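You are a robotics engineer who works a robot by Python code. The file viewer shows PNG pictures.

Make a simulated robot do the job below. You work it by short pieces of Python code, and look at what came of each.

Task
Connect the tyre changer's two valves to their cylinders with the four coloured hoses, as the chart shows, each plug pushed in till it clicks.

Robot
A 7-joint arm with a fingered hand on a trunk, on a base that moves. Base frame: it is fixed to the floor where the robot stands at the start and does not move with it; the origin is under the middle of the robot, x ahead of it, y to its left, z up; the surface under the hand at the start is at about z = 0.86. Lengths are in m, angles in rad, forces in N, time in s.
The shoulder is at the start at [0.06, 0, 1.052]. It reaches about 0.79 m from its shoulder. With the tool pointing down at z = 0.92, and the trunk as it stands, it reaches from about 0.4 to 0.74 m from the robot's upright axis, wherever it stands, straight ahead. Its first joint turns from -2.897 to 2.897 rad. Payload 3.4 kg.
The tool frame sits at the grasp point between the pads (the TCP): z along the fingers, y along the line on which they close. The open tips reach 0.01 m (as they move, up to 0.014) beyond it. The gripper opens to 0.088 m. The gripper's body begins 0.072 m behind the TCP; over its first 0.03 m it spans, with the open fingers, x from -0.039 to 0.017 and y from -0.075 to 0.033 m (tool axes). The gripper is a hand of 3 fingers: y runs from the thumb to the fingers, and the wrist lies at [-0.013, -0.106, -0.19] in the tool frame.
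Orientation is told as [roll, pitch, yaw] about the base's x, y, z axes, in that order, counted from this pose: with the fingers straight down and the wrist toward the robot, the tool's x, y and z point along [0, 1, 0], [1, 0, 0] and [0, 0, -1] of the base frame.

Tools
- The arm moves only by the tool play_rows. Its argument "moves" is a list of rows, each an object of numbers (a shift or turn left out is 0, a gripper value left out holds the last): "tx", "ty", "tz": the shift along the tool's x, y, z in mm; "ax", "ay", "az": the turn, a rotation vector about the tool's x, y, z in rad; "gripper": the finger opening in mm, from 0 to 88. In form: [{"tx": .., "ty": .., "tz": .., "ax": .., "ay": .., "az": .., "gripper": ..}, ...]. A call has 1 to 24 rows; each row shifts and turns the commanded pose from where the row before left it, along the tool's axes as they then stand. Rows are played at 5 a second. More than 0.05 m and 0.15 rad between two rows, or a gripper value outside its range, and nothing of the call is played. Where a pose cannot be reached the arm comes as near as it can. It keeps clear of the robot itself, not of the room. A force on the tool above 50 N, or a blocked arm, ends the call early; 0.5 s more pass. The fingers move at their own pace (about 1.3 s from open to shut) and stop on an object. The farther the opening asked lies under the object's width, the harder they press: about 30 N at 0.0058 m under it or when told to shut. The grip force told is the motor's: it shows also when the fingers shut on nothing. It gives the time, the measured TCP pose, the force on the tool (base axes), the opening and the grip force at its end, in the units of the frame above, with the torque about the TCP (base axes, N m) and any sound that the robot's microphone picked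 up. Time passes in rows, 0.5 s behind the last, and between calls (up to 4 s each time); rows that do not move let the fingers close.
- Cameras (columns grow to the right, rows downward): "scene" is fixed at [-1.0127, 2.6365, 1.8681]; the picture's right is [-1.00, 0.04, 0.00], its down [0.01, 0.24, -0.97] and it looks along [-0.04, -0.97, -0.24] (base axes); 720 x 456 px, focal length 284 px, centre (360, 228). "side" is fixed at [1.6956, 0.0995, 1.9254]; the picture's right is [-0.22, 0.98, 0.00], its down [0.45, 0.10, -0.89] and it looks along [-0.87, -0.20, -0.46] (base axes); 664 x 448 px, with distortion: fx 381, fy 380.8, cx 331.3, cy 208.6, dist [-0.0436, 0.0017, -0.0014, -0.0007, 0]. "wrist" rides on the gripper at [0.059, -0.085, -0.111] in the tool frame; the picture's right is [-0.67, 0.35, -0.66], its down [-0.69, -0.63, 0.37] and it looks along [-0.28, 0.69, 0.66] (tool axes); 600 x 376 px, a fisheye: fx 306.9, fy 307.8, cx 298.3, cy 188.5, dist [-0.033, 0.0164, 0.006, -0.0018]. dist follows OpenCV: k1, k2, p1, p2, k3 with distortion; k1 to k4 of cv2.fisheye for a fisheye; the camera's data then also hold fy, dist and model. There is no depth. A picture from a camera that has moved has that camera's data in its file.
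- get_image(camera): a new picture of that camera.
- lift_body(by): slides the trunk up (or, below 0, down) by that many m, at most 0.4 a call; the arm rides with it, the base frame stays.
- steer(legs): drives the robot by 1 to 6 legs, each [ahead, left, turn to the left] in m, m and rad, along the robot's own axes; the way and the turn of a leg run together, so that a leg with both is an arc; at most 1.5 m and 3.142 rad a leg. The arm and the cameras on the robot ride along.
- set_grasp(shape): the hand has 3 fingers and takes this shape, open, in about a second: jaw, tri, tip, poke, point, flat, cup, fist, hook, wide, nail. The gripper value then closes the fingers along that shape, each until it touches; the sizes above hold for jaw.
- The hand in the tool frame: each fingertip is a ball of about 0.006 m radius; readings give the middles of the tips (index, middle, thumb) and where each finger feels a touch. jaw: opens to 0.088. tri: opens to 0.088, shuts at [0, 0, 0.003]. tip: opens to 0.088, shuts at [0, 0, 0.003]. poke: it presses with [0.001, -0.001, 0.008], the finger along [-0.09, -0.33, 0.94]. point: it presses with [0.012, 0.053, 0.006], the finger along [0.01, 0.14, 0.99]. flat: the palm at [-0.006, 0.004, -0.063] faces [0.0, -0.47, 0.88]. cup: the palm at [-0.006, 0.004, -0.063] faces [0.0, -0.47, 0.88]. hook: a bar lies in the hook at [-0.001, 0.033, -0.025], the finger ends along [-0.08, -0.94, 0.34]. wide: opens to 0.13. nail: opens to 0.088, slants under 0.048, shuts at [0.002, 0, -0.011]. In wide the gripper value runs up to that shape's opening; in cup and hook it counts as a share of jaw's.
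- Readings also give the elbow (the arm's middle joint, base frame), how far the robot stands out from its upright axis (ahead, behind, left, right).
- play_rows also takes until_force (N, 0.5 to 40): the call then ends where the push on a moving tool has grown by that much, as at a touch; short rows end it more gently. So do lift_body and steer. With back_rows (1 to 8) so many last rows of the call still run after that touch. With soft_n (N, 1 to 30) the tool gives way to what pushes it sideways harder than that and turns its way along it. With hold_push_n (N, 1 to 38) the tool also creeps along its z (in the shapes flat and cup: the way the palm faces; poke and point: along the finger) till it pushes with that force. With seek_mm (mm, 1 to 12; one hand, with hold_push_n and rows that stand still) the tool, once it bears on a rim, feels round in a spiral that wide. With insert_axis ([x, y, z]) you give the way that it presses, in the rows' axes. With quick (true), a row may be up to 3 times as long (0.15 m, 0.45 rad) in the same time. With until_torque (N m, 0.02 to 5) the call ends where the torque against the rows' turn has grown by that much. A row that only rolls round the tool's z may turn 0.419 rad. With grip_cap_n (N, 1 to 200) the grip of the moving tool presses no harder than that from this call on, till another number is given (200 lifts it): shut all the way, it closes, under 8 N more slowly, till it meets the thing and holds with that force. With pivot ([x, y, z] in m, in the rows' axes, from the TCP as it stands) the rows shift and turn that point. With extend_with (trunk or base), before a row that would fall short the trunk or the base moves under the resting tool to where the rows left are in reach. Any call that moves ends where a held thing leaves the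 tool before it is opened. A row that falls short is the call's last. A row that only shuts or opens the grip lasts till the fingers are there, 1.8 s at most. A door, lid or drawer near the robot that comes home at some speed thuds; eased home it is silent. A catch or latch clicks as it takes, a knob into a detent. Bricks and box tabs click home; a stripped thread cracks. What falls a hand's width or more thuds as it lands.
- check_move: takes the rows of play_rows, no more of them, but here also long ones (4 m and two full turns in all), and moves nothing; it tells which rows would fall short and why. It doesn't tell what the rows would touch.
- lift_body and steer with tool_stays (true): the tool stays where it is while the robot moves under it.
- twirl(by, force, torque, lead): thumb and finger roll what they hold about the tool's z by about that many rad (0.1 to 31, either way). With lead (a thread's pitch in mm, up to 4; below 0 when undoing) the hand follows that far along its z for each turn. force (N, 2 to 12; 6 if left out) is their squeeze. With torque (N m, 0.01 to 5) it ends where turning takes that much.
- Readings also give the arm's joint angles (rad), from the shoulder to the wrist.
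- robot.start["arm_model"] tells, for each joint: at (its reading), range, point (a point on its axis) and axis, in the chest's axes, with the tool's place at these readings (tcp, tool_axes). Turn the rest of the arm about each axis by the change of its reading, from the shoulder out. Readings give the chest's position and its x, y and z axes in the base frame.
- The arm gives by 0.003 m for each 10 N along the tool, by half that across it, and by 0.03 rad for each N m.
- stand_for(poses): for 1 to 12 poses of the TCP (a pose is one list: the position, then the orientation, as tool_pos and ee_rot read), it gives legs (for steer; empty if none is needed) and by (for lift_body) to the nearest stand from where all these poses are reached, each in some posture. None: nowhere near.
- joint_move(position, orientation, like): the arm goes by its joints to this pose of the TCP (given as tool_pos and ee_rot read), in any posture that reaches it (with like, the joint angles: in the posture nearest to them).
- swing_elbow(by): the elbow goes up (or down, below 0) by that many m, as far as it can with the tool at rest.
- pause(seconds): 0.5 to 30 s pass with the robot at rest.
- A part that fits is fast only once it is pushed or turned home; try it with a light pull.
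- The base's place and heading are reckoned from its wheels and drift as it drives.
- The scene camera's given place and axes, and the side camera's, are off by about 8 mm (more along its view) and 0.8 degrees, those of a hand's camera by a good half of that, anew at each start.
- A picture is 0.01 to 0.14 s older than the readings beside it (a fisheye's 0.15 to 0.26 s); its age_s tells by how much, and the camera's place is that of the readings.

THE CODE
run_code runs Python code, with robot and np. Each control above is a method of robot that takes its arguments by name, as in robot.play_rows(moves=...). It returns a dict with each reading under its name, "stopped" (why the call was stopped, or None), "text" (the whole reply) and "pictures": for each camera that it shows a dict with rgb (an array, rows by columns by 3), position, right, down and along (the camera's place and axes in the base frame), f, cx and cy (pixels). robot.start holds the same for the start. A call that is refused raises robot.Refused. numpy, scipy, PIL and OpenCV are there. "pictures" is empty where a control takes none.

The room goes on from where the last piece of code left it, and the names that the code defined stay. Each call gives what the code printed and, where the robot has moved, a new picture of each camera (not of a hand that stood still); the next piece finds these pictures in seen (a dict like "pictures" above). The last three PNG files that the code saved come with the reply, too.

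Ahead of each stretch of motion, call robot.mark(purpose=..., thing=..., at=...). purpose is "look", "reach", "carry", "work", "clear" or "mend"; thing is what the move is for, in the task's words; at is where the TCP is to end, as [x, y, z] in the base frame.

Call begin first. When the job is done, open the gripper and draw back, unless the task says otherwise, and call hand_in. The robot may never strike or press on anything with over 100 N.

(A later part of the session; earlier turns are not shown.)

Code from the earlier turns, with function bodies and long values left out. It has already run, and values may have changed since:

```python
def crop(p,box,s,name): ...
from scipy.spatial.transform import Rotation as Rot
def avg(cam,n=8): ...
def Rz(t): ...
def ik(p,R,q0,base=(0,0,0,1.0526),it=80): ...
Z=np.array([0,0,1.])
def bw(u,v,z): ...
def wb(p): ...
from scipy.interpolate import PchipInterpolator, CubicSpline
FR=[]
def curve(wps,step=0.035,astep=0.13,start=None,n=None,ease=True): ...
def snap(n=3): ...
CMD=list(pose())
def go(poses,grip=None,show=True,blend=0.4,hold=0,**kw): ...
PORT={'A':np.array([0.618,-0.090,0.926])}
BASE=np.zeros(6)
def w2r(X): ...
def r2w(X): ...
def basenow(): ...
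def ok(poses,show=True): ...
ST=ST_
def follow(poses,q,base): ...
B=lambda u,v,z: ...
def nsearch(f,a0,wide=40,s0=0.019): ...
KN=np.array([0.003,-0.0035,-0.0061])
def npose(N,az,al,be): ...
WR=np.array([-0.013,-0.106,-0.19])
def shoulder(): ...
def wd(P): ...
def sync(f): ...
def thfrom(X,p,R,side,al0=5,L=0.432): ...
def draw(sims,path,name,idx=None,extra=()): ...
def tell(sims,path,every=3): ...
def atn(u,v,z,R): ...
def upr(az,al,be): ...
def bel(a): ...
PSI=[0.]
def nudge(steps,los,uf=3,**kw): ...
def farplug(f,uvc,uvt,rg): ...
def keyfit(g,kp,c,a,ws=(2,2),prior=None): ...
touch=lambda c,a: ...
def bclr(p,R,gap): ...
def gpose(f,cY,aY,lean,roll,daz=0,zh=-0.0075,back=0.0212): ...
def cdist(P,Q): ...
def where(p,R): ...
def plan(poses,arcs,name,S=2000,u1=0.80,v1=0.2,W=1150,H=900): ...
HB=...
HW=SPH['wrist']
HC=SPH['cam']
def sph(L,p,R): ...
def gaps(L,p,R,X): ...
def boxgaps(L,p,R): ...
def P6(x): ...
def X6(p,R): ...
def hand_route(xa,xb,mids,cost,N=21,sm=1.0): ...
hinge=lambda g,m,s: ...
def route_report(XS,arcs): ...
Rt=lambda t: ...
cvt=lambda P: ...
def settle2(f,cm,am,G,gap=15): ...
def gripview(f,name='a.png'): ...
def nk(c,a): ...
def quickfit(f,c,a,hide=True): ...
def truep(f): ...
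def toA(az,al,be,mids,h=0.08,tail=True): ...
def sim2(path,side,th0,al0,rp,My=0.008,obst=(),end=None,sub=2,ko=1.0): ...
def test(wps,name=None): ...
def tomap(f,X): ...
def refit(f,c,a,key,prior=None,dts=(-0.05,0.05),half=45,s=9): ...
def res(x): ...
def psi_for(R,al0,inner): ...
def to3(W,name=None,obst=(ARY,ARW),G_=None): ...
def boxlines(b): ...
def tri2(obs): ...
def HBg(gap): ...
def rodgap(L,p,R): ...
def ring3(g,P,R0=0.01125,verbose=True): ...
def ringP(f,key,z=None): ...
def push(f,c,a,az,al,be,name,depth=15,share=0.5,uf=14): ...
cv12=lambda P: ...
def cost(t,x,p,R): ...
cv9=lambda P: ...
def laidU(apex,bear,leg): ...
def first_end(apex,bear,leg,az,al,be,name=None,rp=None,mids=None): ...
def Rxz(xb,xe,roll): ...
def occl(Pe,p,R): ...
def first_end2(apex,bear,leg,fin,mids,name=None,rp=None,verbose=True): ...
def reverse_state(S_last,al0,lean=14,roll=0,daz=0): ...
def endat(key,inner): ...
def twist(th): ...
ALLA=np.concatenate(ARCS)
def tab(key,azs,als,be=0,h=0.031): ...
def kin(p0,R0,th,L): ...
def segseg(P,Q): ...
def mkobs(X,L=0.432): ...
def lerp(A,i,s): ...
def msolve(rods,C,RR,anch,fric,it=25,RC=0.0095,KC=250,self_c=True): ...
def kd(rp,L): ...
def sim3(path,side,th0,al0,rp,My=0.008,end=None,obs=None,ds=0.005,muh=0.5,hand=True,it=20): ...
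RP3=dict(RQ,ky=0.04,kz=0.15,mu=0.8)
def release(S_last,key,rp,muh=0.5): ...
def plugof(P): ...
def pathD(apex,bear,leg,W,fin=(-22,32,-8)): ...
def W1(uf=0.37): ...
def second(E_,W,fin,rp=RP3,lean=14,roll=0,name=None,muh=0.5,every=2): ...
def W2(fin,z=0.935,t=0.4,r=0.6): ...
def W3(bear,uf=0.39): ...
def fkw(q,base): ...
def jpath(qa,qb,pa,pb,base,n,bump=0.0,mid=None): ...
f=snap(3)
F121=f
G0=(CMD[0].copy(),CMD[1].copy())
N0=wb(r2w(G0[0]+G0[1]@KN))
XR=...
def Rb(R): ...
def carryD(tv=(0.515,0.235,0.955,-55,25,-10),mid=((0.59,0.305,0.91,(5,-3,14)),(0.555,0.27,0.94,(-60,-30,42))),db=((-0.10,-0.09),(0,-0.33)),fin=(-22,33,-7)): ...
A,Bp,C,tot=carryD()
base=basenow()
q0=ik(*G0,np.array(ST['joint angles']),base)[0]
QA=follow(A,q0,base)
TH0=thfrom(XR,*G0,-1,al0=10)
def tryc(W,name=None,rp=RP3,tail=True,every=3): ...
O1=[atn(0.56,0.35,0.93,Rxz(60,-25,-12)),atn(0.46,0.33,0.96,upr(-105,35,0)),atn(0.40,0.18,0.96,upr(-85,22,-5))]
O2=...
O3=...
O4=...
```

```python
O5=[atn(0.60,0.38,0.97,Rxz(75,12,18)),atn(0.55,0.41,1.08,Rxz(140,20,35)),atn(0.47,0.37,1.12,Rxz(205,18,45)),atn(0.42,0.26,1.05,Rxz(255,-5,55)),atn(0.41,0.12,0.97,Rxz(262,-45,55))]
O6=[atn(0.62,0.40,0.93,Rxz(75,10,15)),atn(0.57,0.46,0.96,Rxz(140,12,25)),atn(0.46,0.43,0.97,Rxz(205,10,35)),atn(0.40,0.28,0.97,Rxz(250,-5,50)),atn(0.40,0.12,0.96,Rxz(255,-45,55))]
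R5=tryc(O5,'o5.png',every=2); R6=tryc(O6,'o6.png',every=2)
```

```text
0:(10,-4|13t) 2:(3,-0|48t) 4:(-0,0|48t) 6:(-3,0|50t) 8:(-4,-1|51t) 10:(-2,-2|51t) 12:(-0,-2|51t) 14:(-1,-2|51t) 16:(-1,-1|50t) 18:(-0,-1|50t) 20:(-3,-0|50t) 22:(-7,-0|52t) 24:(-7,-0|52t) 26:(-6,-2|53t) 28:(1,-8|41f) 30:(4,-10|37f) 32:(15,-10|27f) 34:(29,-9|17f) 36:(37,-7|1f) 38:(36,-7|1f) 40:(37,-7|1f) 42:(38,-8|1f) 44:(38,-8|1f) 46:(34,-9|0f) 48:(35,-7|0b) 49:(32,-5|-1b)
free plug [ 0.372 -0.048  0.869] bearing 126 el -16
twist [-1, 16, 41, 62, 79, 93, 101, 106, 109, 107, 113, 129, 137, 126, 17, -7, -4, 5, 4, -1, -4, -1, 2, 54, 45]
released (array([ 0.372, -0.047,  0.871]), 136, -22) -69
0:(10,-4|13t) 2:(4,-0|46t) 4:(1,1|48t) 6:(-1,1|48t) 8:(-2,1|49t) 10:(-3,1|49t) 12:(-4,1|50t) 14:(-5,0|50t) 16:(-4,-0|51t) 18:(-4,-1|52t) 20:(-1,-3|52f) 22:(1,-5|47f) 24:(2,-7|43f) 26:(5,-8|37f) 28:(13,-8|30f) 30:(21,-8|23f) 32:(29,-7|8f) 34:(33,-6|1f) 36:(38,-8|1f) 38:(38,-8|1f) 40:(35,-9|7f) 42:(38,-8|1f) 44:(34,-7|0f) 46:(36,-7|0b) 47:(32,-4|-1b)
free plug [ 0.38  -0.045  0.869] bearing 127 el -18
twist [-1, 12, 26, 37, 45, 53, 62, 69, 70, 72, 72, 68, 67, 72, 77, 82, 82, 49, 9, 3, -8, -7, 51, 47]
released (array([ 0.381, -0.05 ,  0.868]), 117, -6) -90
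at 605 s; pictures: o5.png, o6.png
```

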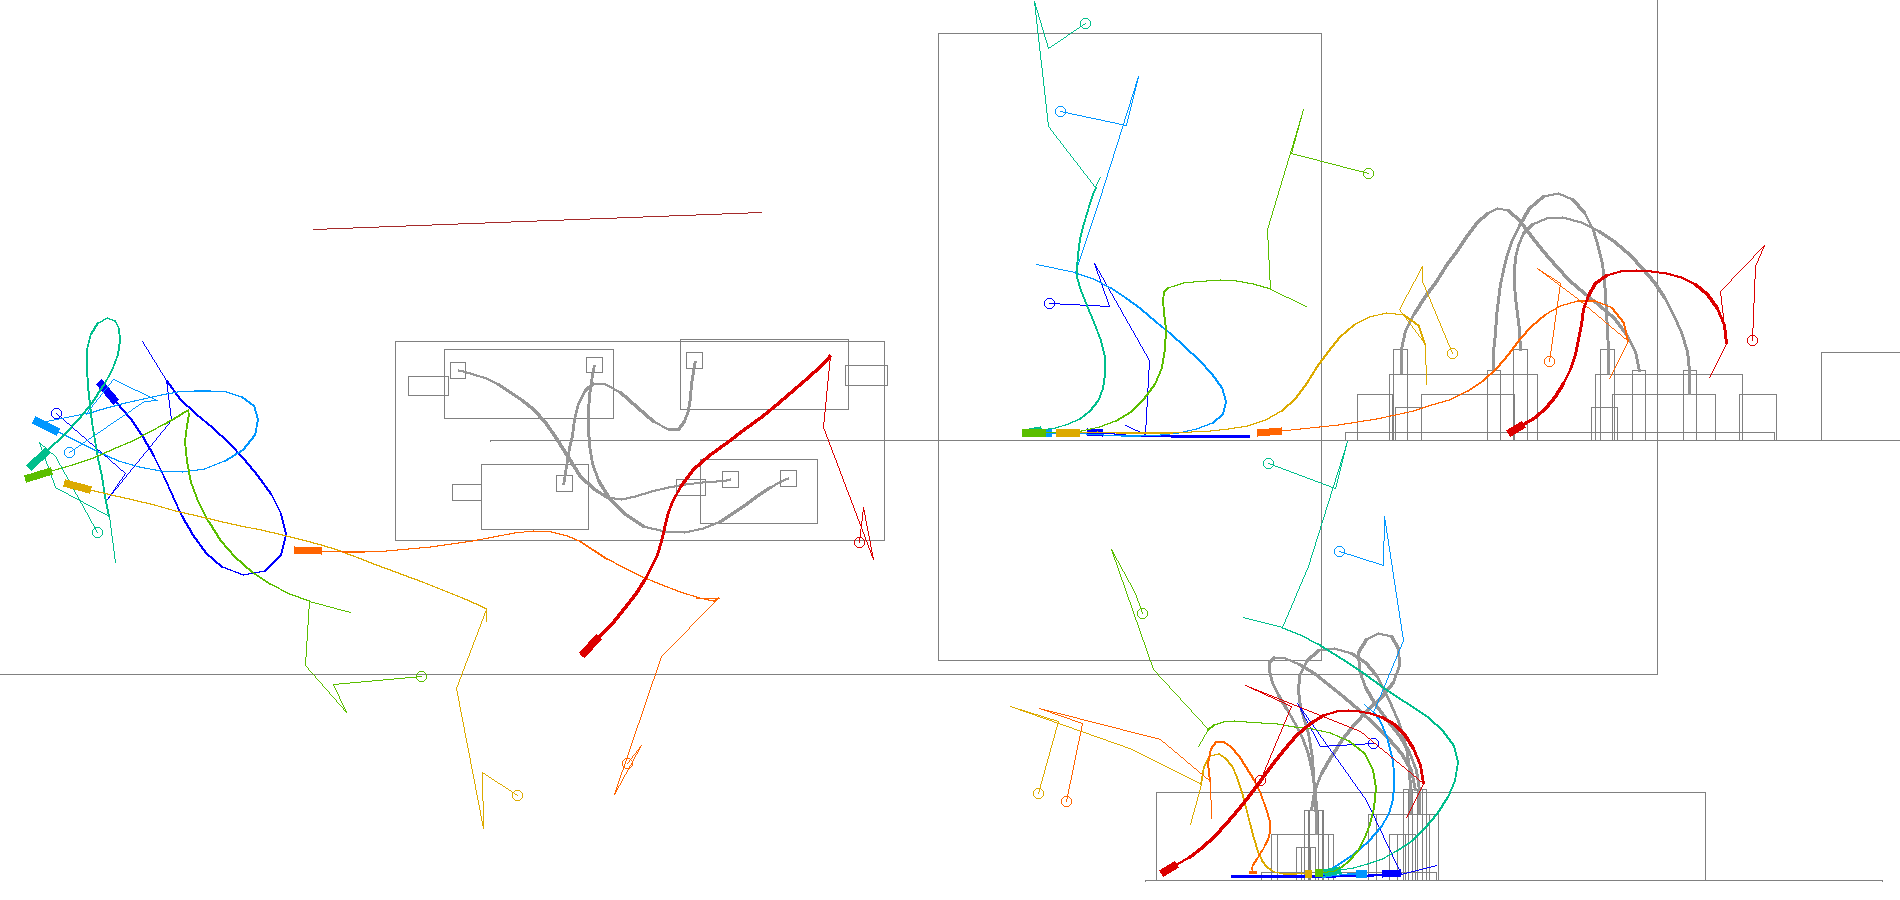

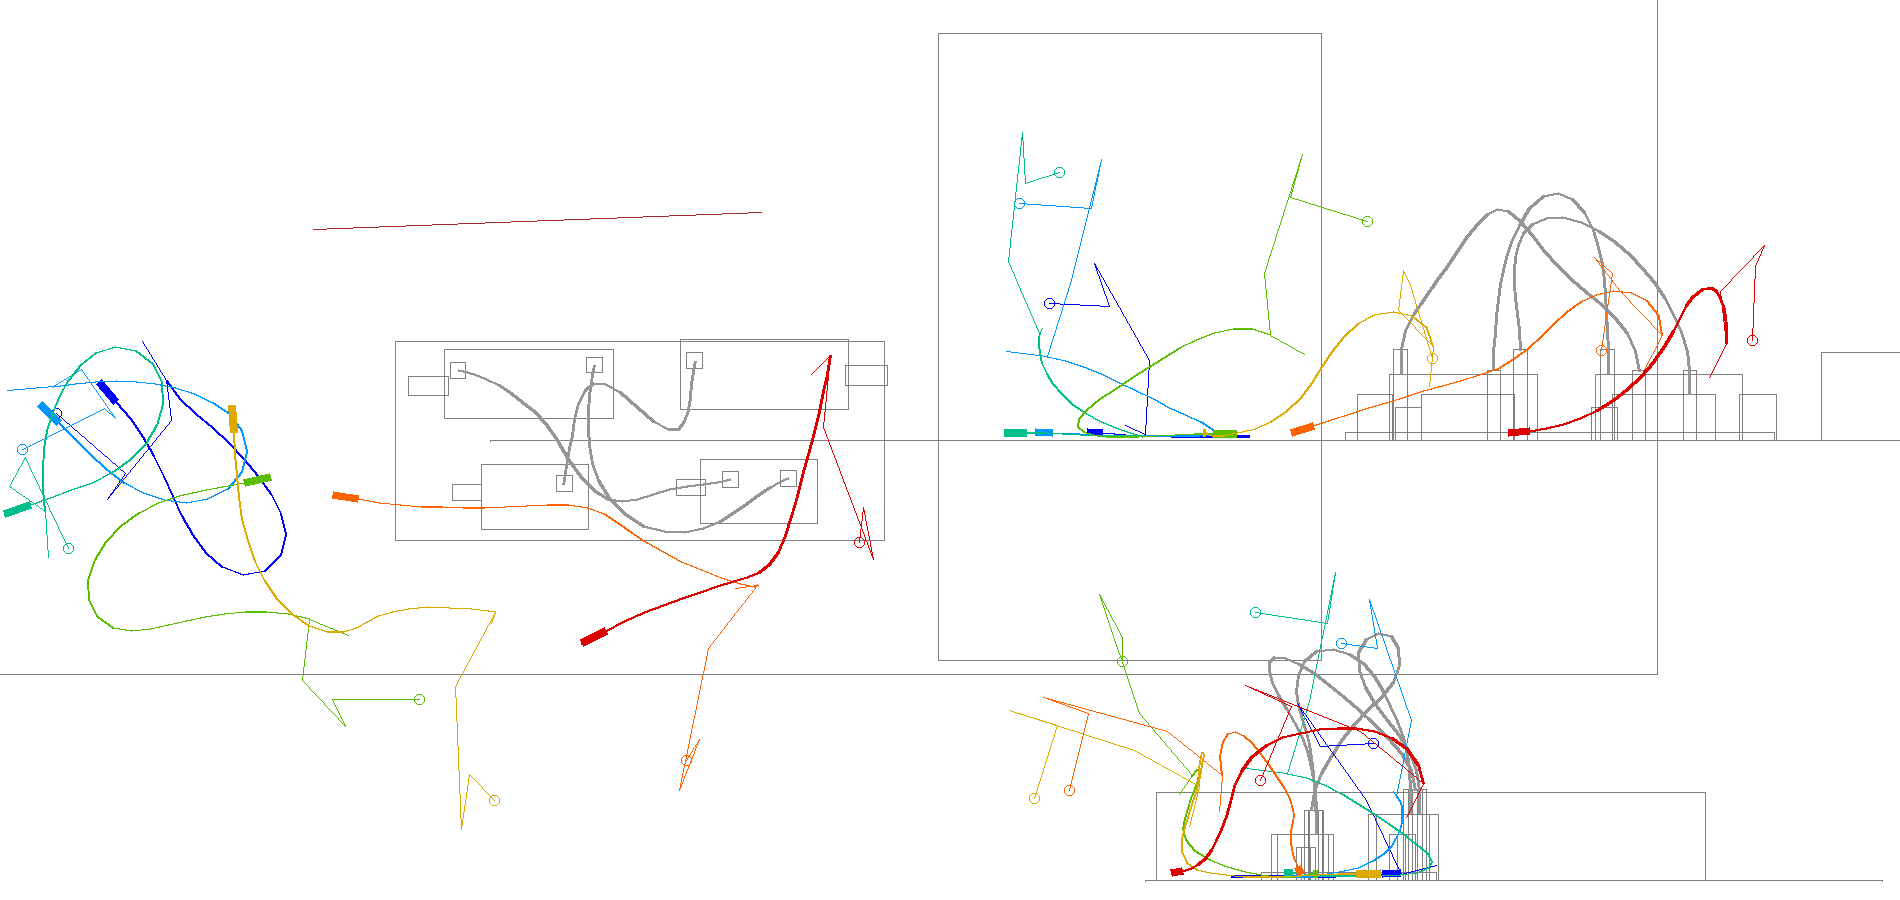

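```python
base=basenow(); q0=ik(*G0,np.array(ST['joint angles']),base)[0]
W6=[(G0[0]+Z*0.012,G0[1]),atn(0.615,0.385,0.92,Rxz(75,10,14)),atn(0.565,0.435,0.95,Rxz(135,10,24)),atn(0.47,0.405,0.96,Rxz(200,8,34)),atn(0.435,0.27,0.96,Rxz(250,-8,45))]
A=curve(W6,start=G0,step=0.03,astep=0.125); QA=follow(A,q0,base); print(len(A),wd(A)); print(np.round(QA[::3],2),np.round(QA[-1],2)); print(ok(A))
dB=bw(-0.03,-0.42,0); b2=(base[0]+dB[0],base[1]+dB[1],base[2],base[3]); S0=(A[-1][0]+dB,A[-1][1])
HD=npose(w2r(PORT['D'])+Z*0.075,-22,33,-7)
for seed in ([2.3,-1.0,1.8,1.8,-0.6,-1.0,0.2],[2.3,-0.7,2.0,1.8,-0.6,-1.0,0.2],[2.3,-1.0,1.8,1.8,2.5,1.0,-2.9]):
    q,e,el=ik(*HD,np.array(seed),b2); print(np.round(q,2),e)
qD=ik(*HD,np.array([2.3,-1.0,1.8,1.8,-0.6,-1.0,0.2]),b2)[0]
for t in np.linspace(0,1,9):
    p,R=fkw(QA[-1]+(qD-QA[-1])*t,b2); print(np.round(wb(r2w(p+R@KN)),3),'x',bel(R[:,0]),'z',bel(R[:,2]),'y',bel(R[:,1]),np.round(X6(p,R)[3:]))
```

```text
34 [466, 464, 467, 473, 482, 491, 500, 508, 514, 520, 527, 533, 538, 544, 550, 555, 558, 558, 555, 551, 545, 537, 529, 520, 511, 501, 480, 458, 435, 411, 387, 364, 344, 335]
[[ 2.22 -0.93  2.34  1.49  0.02  0.56  1.47]
 [ 2.43 -0.77  2.57  1.45  0.08  0.55  0.96]
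 [ 2.5  -0.82  2.57  1.27  0.48  0.72  0.34]
 [ 2.54 -0.88  2.56  1.12  0.64  0.92 -0.06]
 [ 2.56 -0.94  2.57  0.96  0.72  1.13 -0.37]
 [ 2.6  -1.03  2.57  0.77  0.77  1.36 -0.64]
 [ 2.57 -1.01  2.57  0.77  0.72  1.47 -0.95]
 [ 2.46 -0.89  2.57  0.97  0.61  1.47 -1.29]
 [ 2.34 -0.76  2.56  1.2   0.47  1.43 -1.6 ]
 [ 2.22 -0.53  2.55  1.54  0.32  1.21 -1.9 ]
 [ 2.2  -0.24  2.53  1.91  0.17  0.95 -2.26]
 [ 2.29 -0.03  2.48  2.15  0.09  0.78 -2.67]] [ 2.29 -0.03  2.48  2.15  0.09  0.78 -2.67]
True
[ 2.47 -1.02  1.85  1.71 -0.8  -1.12  0.29] 1.0269939016136359e-06
[ 2.52 -0.89  1.97  1.71 -0.88 -1.03  0.21] 6.037231693730748e-06
[ 2.46 -1.03  1.84  1.71  2.34  1.12 -2.84] 7.289989388790787e-07
[ 0.406 -0.15   0.96 ] x [-110.   -8.] z [-12.1 -44.4] y [152.1 -44.4] [-12.  79.  44.]
[ 0.46  -0.208  0.963] x [-129.8  -11.8] z [-32.3 -32.1] y [122.6 -55.3] [-32.  69.  55.]
[ 0.504 -0.259  0.976] x [-143.8  -22.9] z [-44.4 -21. ] y [ 83.5 -58.1] [-44.  43.  58.]
[ 0.543 -0.298  0.995] x [-151.6  -38. ] z [-51.1 -13.1] y [ 54.5 -49. ] [-51.  20.  49.]
[ 0.577 -0.32   1.015] x [-155.4  -53.7] z [-52.8  -9.1] y [ 43.6 -34.8] [-53.  11.  35.]
[ 0.606 -0.325  1.03 ] x [-161.2  -67.2] z [-49.5  -8.8] y [ 43.8 -20.8] [-50.   9.  21.]
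[ 0.628 -0.313  1.035] x [175.6 -74.7] z [-42.2 -12.2] y [49.8 -9.1] [-42.  12.   9.]
[ 0.638 -0.29   1.026] x [147.4 -70. ] z [-32.4 -20. ] y [57.6  0.1] [-32.  20.  -0.]
[ 0.632 -0.261  1.002] x [142.8 -56.3] z [-22.  -32.7] y [63.5  7. ] [-22.  33.  -7.]
at 605 s; pictures: scene, wrist, side
```

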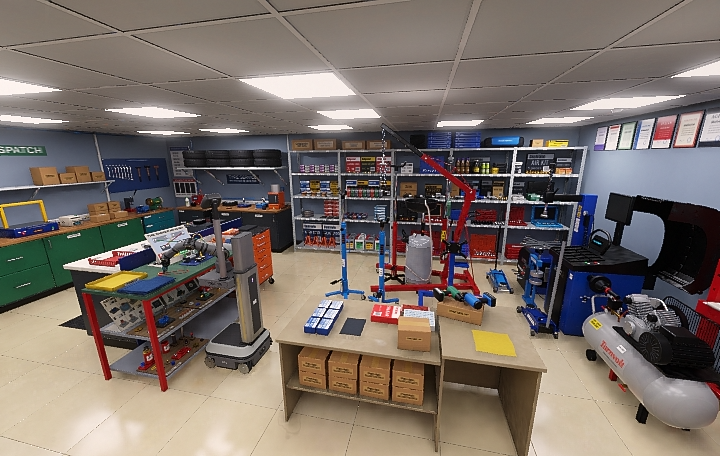

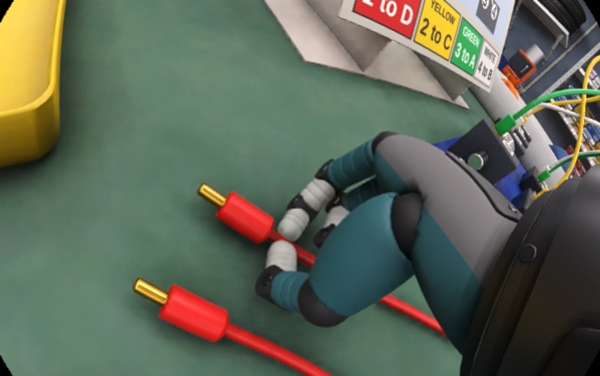

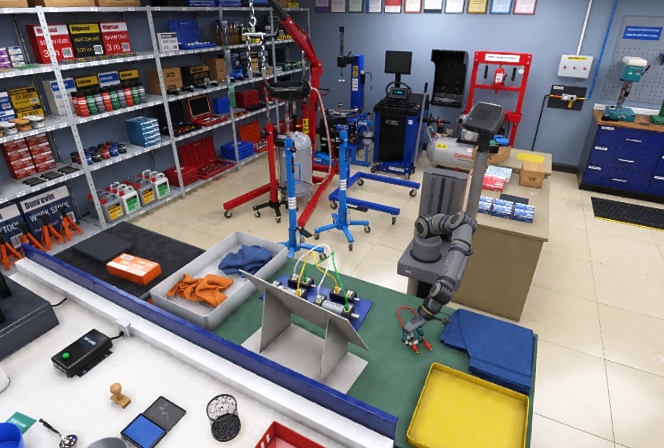

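```python
W6=[(G0[0]+Z*0.012,G0[1]),atn(0.605,0.38,0.92,Rxz(75,8,12)),atn(0.55,0.42,0.95,Rxz(135,8,24)),atn(0.465,0.385,0.96,Rxz(198,6,34)),atn(0.435,0.26,0.96,Rxz(243,-15,45))]
A=curve(W6,start=G0,step=0.03,astep=0.12); QA=follow(A,q0,base); print(len(A),max(wd(A)),np.round(QA[-1],2))
dB=bw(-0.03,-0.39,0); b2=(base[0]+dB[0],base[1]+dB[1],base[2],base[3]); S0=(A[-1][0]+dB,A[-1][1])
def jroute(qa,qb,NN,base,tn=None,n=24):
    """orientation from the joint-linear way, nails through the given points"""
    NN=np.array(NN); s=np.r_[0,np.cumsum(np.linalg.norm(np.diff(NN,axis=0),axis=1))]; sp=PchipInterpolator(s/s[-1] if tn is None else tn,NN); out=[]
    for t in np.arange(1,n+1)/n:
        R=fkw(qa+(qb-qa)*t,base)[1]; out.append((sp(t)-R@KN,R))
    return out
for M1 in (atn(0.42,-0.235,0.975,upr(-60,28,8)),atn(0.42,-0.235,0.975,upr(-50,30,5)),atn(0.42,-0.235,0.975,upr(-70,25,0))):
    for q2 in (-0.5,-0.8):
        q,e,el=ik(*M1,np.array([2.0,q2,2.0,2.3,-0.2,-0.3,-0.3]),b2); print(np.round(q,2),round(e,4),np.round(wb(r2w(el)),2),np.round(np.linalg.norm(M1[0]+M1[1]@WR-shoulder()-dB),3))
```

```text
34 536 [ 2.34  0.02  2.47  2.21  0.19  0.7  -2.67]
[ 1.39 -0.62  1.39  2.57 -0.22 -0.33 -0.52] 0.0055 [ 0.05 -0.02  1.27] 0.227
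[ 1.4  -0.66  1.39  2.57 -0.3  -0.34 -0.42] 0.0055 [ 0.05 -0.01  1.26] 0.227
[ 1.39 -0.44  1.27  2.57 -0.5  -0.45 -0.49] 0.0148 [ 0.05 -0.07  1.29] 0.216
[ 1.44 -0.5   1.3   2.57 -0.57 -0.48 -0.38] 0.0148 [ 0.06 -0.05  1.28] 0.216
[ 1.41 -0.96  1.55  2.55  0.2  -0.24 -0.4 ] 0.0 [0.04 0.05 1.2 ] 0.237
[ 1.41 -0.99  1.55  2.55  0.11 -0.24 -0.3 ] 0.0 [0.04 0.05 1.2 ] 0.237
at 605 s; pictures: none, as the robot has not moved
```

```python
W6=[(G0[0]+Z*0.012,G0[1]),atn(0.61,0.38,0.92,Rxz(75,8,12)),atn(0.565,0.42,0.95,Rxz(133,8,24)),atn(0.50,0.39,0.96,Rxz(192,6,34)),atn(0.475,0.29,0.96,Rxz(230,-10,42))]
A=curve(W6,start=G0,step=0.03,astep=0.12); QA=follow(A,q0,base); print(len(A),max(wd(A)),np.round(QA[-1],2))
LEGS=((-0.075,-0.10),(0,-0.31)); Bp=[]; p=A[-1][0]
for du,dv in LEGS:
    n=int(np.hypot(du,dv)/0.04)+1; Bp+=[(p+bw(du,dv,0)*t,A[-1][1]) for t in np.arange(1,n+1)/n]; p=Bp[-1][0]
dB=p-A[-1][0]; b2=(base[0]+dB[0],base[1]+dB[1],base[2],base[3]); S0=Bp[-1]
M1=atn(0.425,-0.235,0.98,upr(-52,32,8))
qM,e,el=ik(*M1,np.array([1.7,-0.6,1.7,2.3,-0.3,-0.3,-0.5]),b2); qD=ik(*HD,np.array([2.4,-1.0,1.85,1.6,-0.7,-1.0,0.2]),b2)[0]; print(np.round(qM,2),e,np.round(qD,2))
C1=jroute(QA[-1],qM,[S0[0]+S0[1]@KN,B(0.405,-0.185,0.965),M1[0]+M1[1]@KN],b2,n=15)
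C2=curve([atn(0.49,-0.272,1.0,upr(-36,32,0)),atn(0.57,-0.275,1.012,upr(-26,33,-5)),HD],start=M1,step=0.024,astep=0.11)
for w in (C1+C2)[::2]: print(np.round(X6(*w),3),bel(w[1][:,0]),'box',int(boxgaps(HB+HC+HW,*w).min()*1e3),'arch',int(gaps(HB+HC+HW,*w,ALLA).min()*1e3),int(np.linalg.norm(w[0]+w[1]@WR-shoulder()-dB)*1e3))
QC=follow(C1+C2,QA[-1],b2); print(np.round(QC[::2],2))
print('travel gaps',[int(gaps(HB+HC+HW,*w,ALLA).min()*1e3) for w in Bp])
def sub(P,n): return [P[i] for i in np.unique(np.round(np.linspace(0,len(P)-1,n)).astype(int))]
print(ok(sub(A,10)+[(p-dB,R) for p,R in sub(C1[1:],8)+sub(C2[1:],5)]))
```

```text
32 550 [ 2.35 -0.25  2.53  1.92  0.24  0.84 -2.38]
[ 1.59 -0.4   1.54  2.4  -0.42 -0.33 -0.55] 1.1444219156443836e-05 [ 2.63 -1.08  1.93  1.45 -0.83 -1.04  0.38]
[  0.4    -0.129   0.96  -35.888  75.2    44.3  ] [-136.2  -10.6] box 89 arch 66 379
[  0.4    -0.145   0.961 -46.01   67.7    49.2  ] [-147.2  -14.3] box 87 arch 72 364
[  0.401  -0.161   0.962 -52.752  55.8    50.4  ] [-156.6  -21. ] box 85 arch 77 348
[  0.403  -0.177   0.964 -56.986  43.7    46.9  ] [-164.7  -29.6] box 87 arch 82 331
[  0.407  -0.192   0.966 -59.05   35.2    39.7  ] [187.3 -39. ] box 84 arch 81 314
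[  0.412  -0.207   0.97  -58.983  31.1    30.1  ] [177.5 -47.9] box 82 arch 71 298
[  0.418  -0.221   0.974 -56.689  30.3    19.3  ] [163.7 -54.6] box 83 arch 64 284
[  0.425  -0.235   0.98  -52.     32.      8.   ] [145.5 -57.1] box 86 arch 54 274
[  0.451  -0.255   0.989 -45.435  32.2     4.7  ] [145.  -57.5] box 81 arch 39 295
[  0.491  -0.272   1.    -35.929  32.     -0.   ] [144. -58.] box 75 arch 29 334
[  0.534  -0.277   1.009 -30.433  32.6    -2.8  ] [143.5 -57.3] box 78 arch 31 380
[  0.578  -0.273   1.012 -25.449  33.     -5.3  ] [143.1 -56.6] box 75 arch 45 425
[  0.622  -0.264   1.005 -22.669  33.     -6.7  ] [142.9 -56.4] box 72 arch 59 464
[[ 2.29 -0.23  2.49  1.95  0.16  0.78 -2.2 ]
 [ 2.17 -0.21  2.4   2.02 -0.03  0.65 -1.84]
 [ 2.03 -0.2   2.27  2.09 -0.24  0.53 -1.46]
 [ 1.86 -0.2   2.09  2.16 -0.48  0.41 -1.08]
 [ 1.65 -0.25  1.84  2.24 -0.66  0.26 -0.73]
 [ 1.53 -0.39  1.65  2.31 -0.65  0.06 -0.54]
 [ 1.53 -0.48  1.56  2.36 -0.57 -0.16 -0.45]
 [ 1.6  -0.45  1.53  2.4  -0.51 -0.35 -0.42]
 [ 1.89 -0.32  1.71  2.32 -0.67 -0.44 -0.44]
 [ 2.34 -0.37  2.02  2.16 -0.92 -0.65 -0.24]
 [ 2.54 -0.52  2.13  1.95 -1.02 -0.77 -0.04]
 [ 2.67 -0.67  2.21  1.73 -1.05 -0.85  0.09]
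 [ 2.77 -0.81  2.27  1.51 -1.03 -0.86  0.19]]
travel gaps [235, 230, 229, 227, 196, 166, 141, 122, 107, 86, 72, 63]
True
at 605 s; pictures: scene, wrist, side
```

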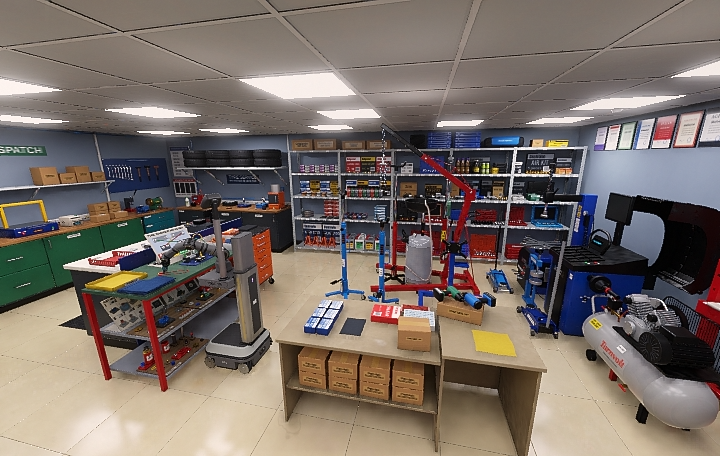

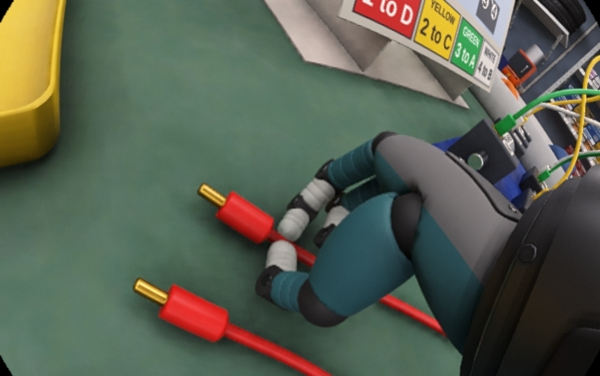

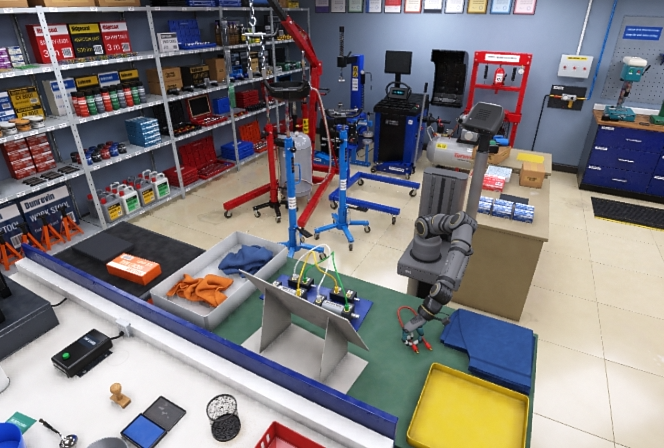

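```python
PF=[G0]+sub(A,16)+Bp[1::2]+sub(C1,8)+sub(C2,7)+[npose(w2r(PORT['D'])+Z*0.031,-22,33,-7)]
for k,rp in enumerate((dict(RP3,kz=0.05),dict(RP3,kz=0.05,ks=0.2,mu=1.2),dict(RP3,kz=0.05,ks=0.85,mu=0.5))):
    PSI[0]=0; S=sim3(PF,-1,TH0,10,rp,My=9,ds=0.015,it=15); tell(S,PF,2); E=release(S[-1],'D',rp); print('released',plugof(E[0]),twist(E[2]),'max v %.3f'%max(wb(q)[1] for s in S for q in s[0]),'min u %.3f'%min(wb(q)[0] for s in S for q in s[0]))
    draw(S[:-1]+[E],PF,'f%d.png'%k,idx=[5,10,16,22,27,31,len(PF)-1],extra=[o['P'] for o in E[5]])
```

```text
0:(10,-6|13t) 2:(4,-1|44t) 4:(0,4|46t) 6:(-3,5|47t) 8:(-5,5|48t) 10:(-6,4|49t) 12:(-7,4|50t) 14:(-8,3|51t) 16:(-5,2|51t) 18:(-0,3|47t) 20:(3,-12|44f) 22:(4,-14|42f) 24:(10,-18|34f) 26:(18,-22|25f) 28:(23,-26|17f) 30:(25,-29|13f) 32:(27,-29|10f) 34:(41,-23|0f) 36:(37,-27|-1f) 38:(32,-14|0b)
free plug [0.462 0.03  0.871] bearing 99 el -21
released (array([0.456, 0.007, 0.868]), 87, -4) 126 max v 0.464 min u 0.400
0:(10,-7|13t) 2:(4,-4|45t) 4:(2,1|47t) 6:(-1,4|46t) 8:(-3,6|46t) 10:(-6,7|47t) 12:(-7,7|48t) 14:(-8,7|48t) 16:(-5,7|47t) 18:(3,10|41t) 20:(0,-14|46f) 22:(1,-12|47f) 24:(8,-17|38f) 26:(19,-23|25f) 28:(27,-27|16f) 30:(28,-30|12f) 32:(32,-34|8f) 34:(42,-25|0f) 36:(42,-28|-1f) 38:(36,-11|0b)
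free plug [0.464 0.037 0.868] bearing 107 el -42
released (array([0.464, 0.035, 0.865]), 101, -22) -50 max v 0.470 min u 0.400
0:(10,-5|13t) 2:(3,2|43t) 4:(-0,4|47t) 6:(-3,4|49t) 8:(-4,2|50t) 10:(-6,1|51t) 12:(-6,0|52t) 14:(-7,-2|54t) 16:(-6,-3|54t) 18:(-2,-1|51t) 20:(-0,-6|49f) 22:(1,-8|47f) 24:(6,-13|40f) 26:(10,-18|32f) 28:(20,-22|21f) 30:(24,-29|13f) 32:(25,-30|12f) 34:(36,-34|0f) 36:(70,-21|-1f) 38:(64,3|-1b)
free plug [0.521 0.081 0.889] bearing 85 el -27
released (array([0.518, 0.068, 0.899]), 87, -19) 131 max v 0.476 min u 0.400
at 605 s; pictures: f0.png, f1.png, f2.png
```

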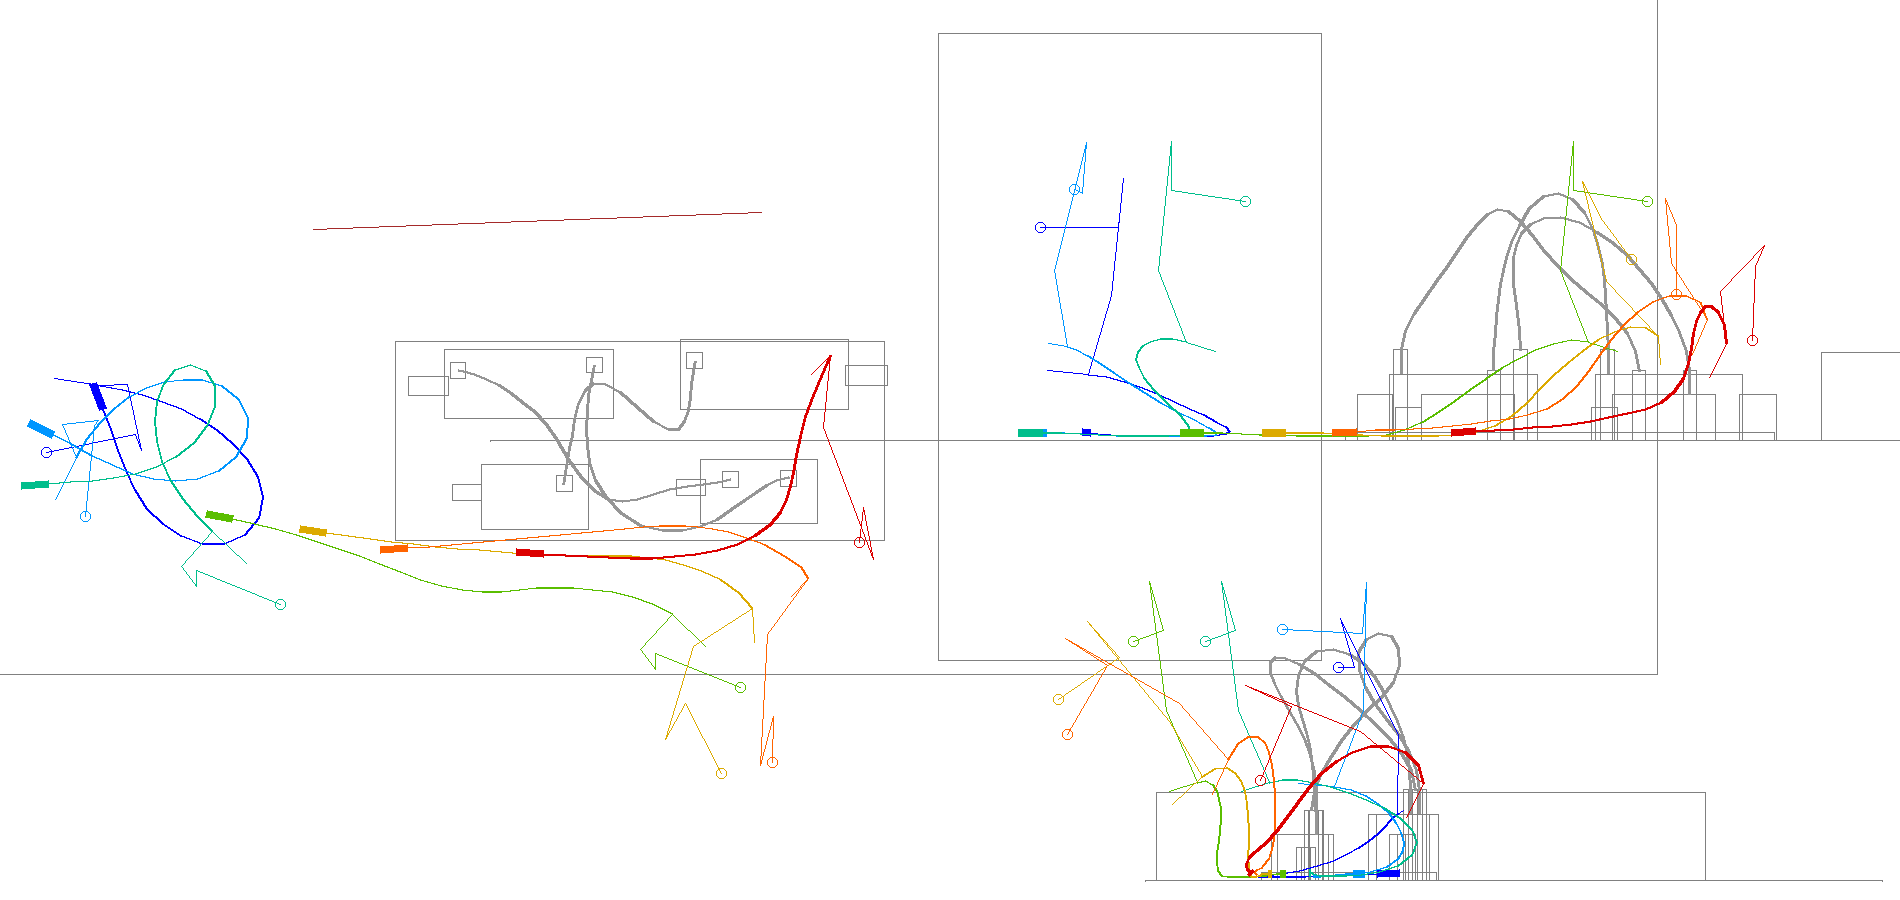

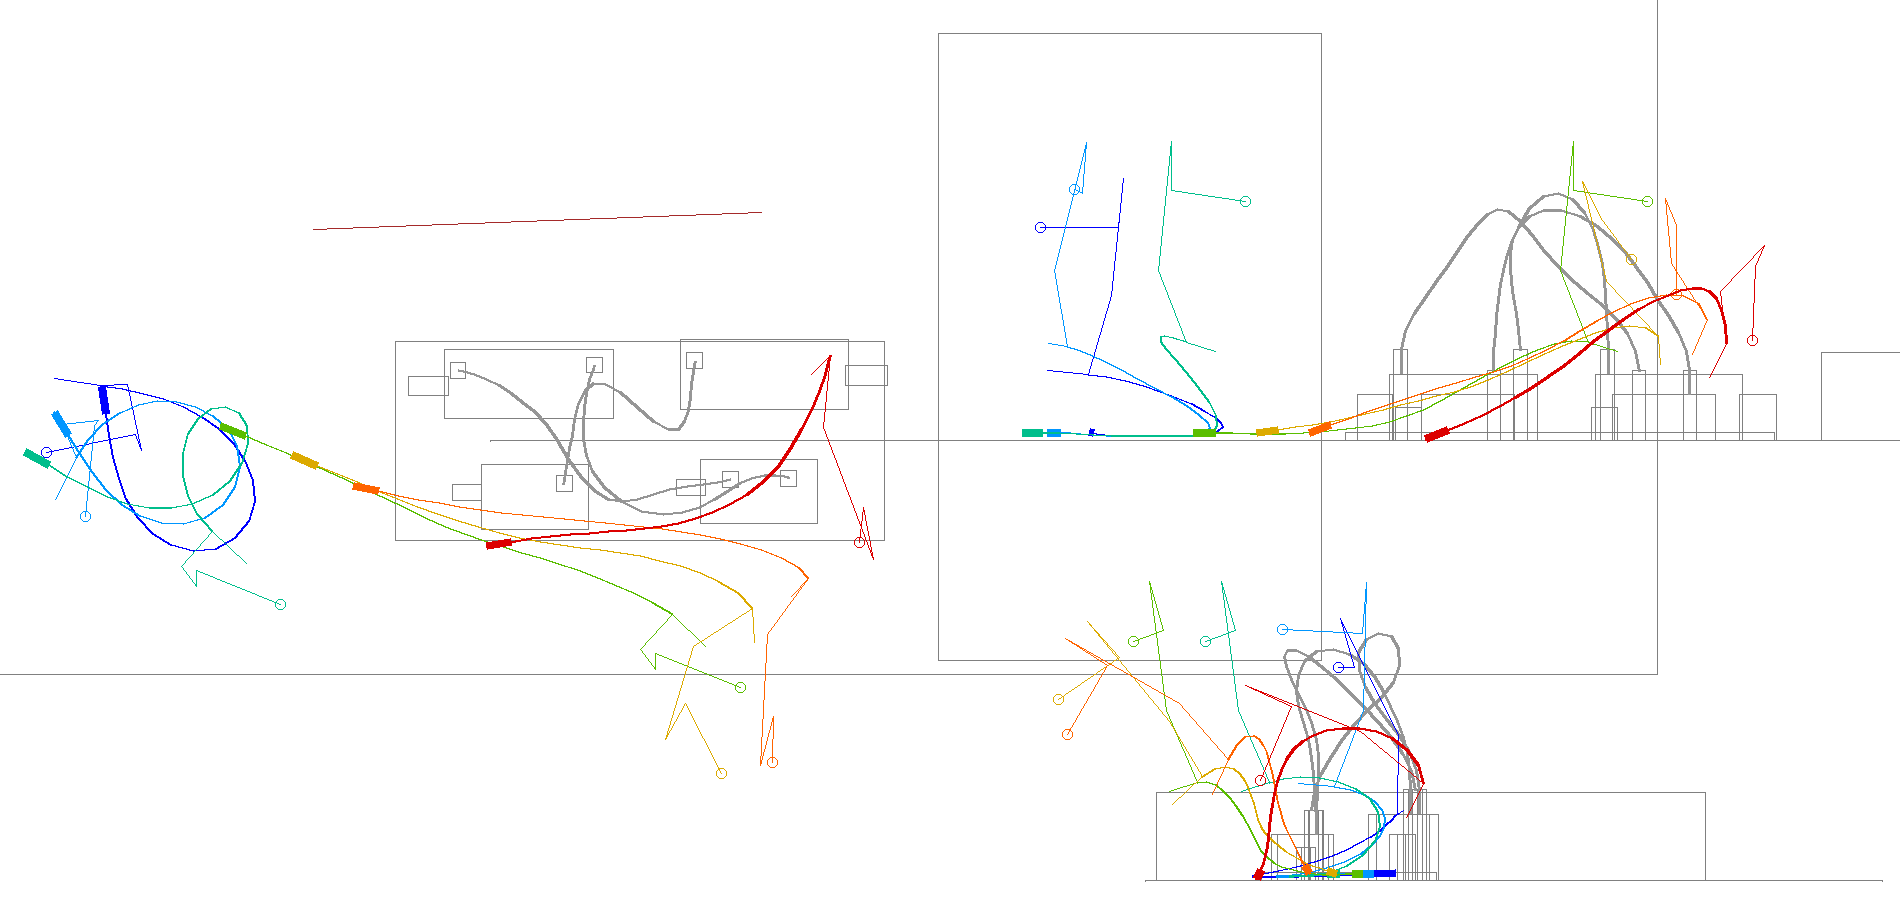

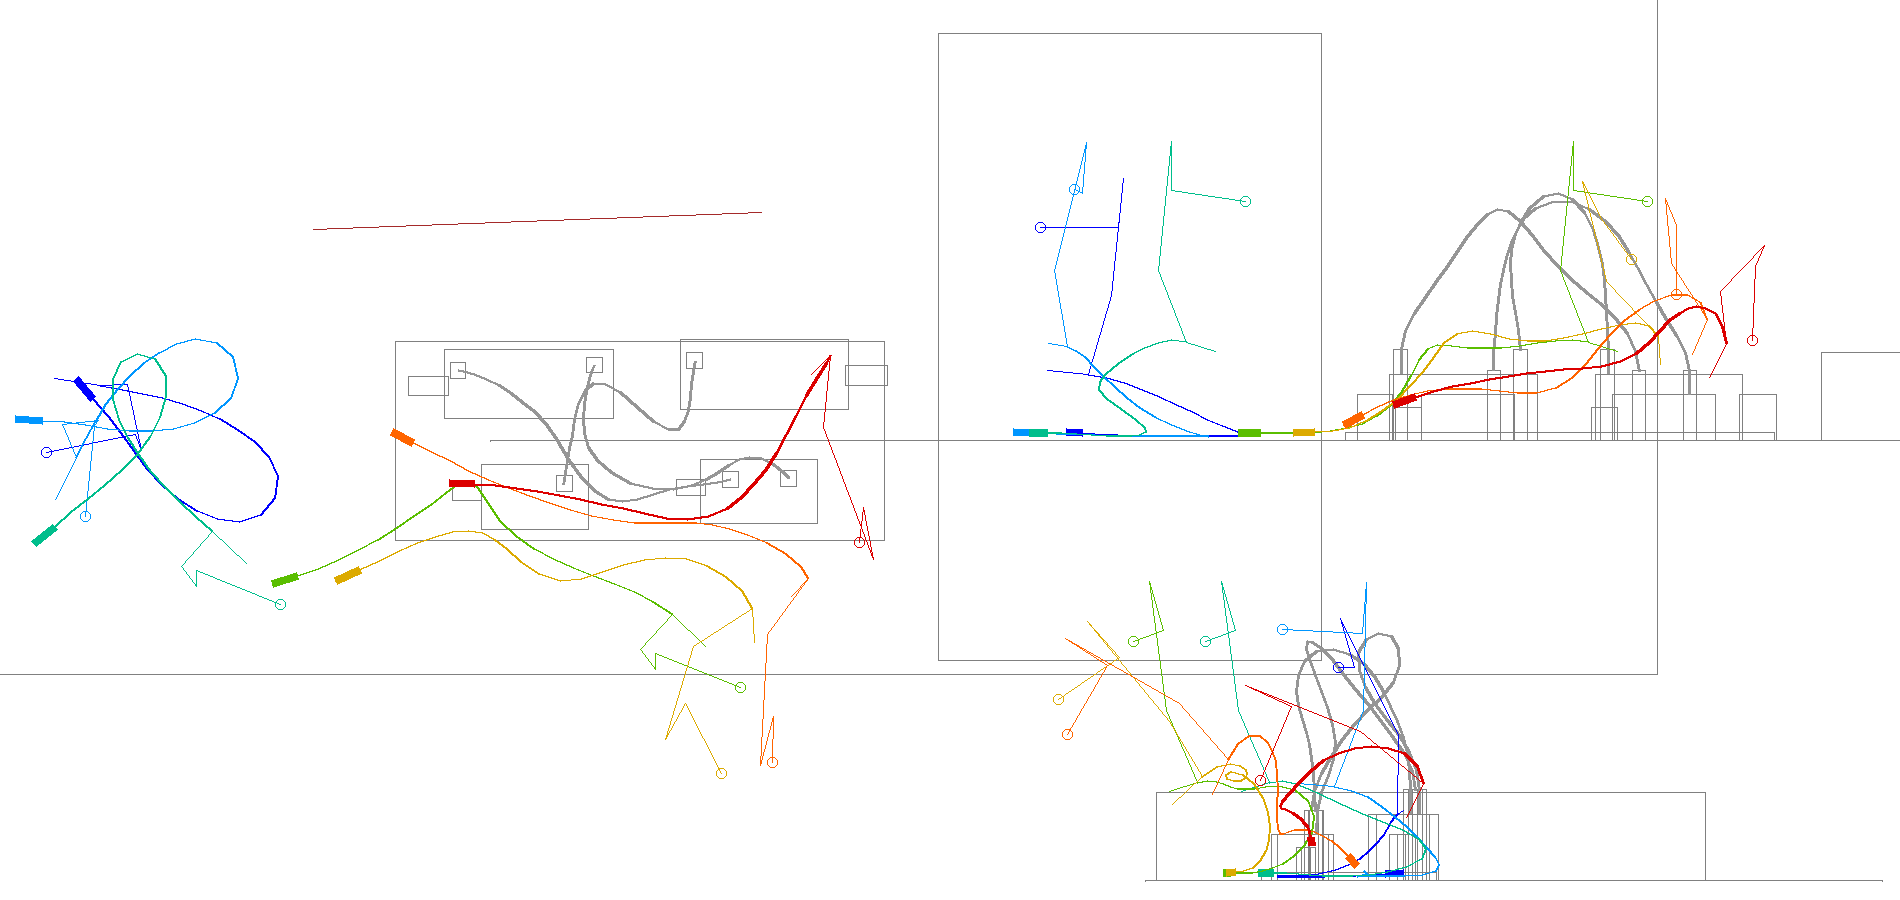

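```python
sync(F121)
W6=[(G0[0]+Z*0.012,G0[1]),atn(0.61,0.38,0.92,Rxz(75,8,12)),atn(0.565,0.42,0.95,Rxz(133,8,24)),atn(0.50,0.39,0.96,Rxz(192,6,34)),atn(0.47,0.29,0.96,Rxz(232,-8,42))]
A=curve(W6,start=G0,step=0.03,astep=0.12); print(len(A))
st=[Rot.from_matrix(a_[1].T@b_[1]).magnitude() for a_,b_ in zip([G0]+A[:-1],A)]; print(max(st))
if ok(A):
    robot.mark(purpose='carry',thing='red hose plug to port D',at=[float(x) for x in HD[0]])
    r=go(A,grip=0,grip_cap_n=7.5)
    f=snap(2); F122=f
    c,a=nsearch(f,F121['plug'][1],s0=0.021); c,a=quickfit(f,c,a); gripview(f); T=np.array(ST['fingertips']); print('spacing',np.linalg.norm(T[0]-T[2]))
    ps=avg('side',3); crop(ps,(330,260,500,400),6,'s.png')
```

```text
32
0.11909510813416826
time_s: 612.9
contact_force: [0.4, -0.3, 0.6]
moment: [-0.04, -0.03, -0.01]
finger_gap: 0.0
grasp_force: 7.4
fingertips: [[0.006, 0.0057, -0.0091], [-0.007, -0.0011, -0.0487], [0.0034, -0.009, -0.0102]]
joint angles: [1.923, -0.45, 1.986, 1.897, 0.559, 0.96, -2.655]
elbow: [0.2165, 0.2857, 1.2814]
at [0.5296 0.1602 0.9542] off mm [-0.3  1.8  0.6] rot [0.004 0.005 0.005]
search [16.8  8.  22.  -1.  -0.5] 34.7
fit n [57] rms px 0.3 sd mm/mrad [ 0.1  0.2  0.3 22.8 31.8]
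plug [24.9 -3.9 -6.1] [ 0.9 -4.4] (array([ 2.5, -2.2, -6.4]), 2.24) rms 2.5
spacing 0.014968633872200897
at 613 s; pictures: scene, wrist, side, a.png, s.png
```

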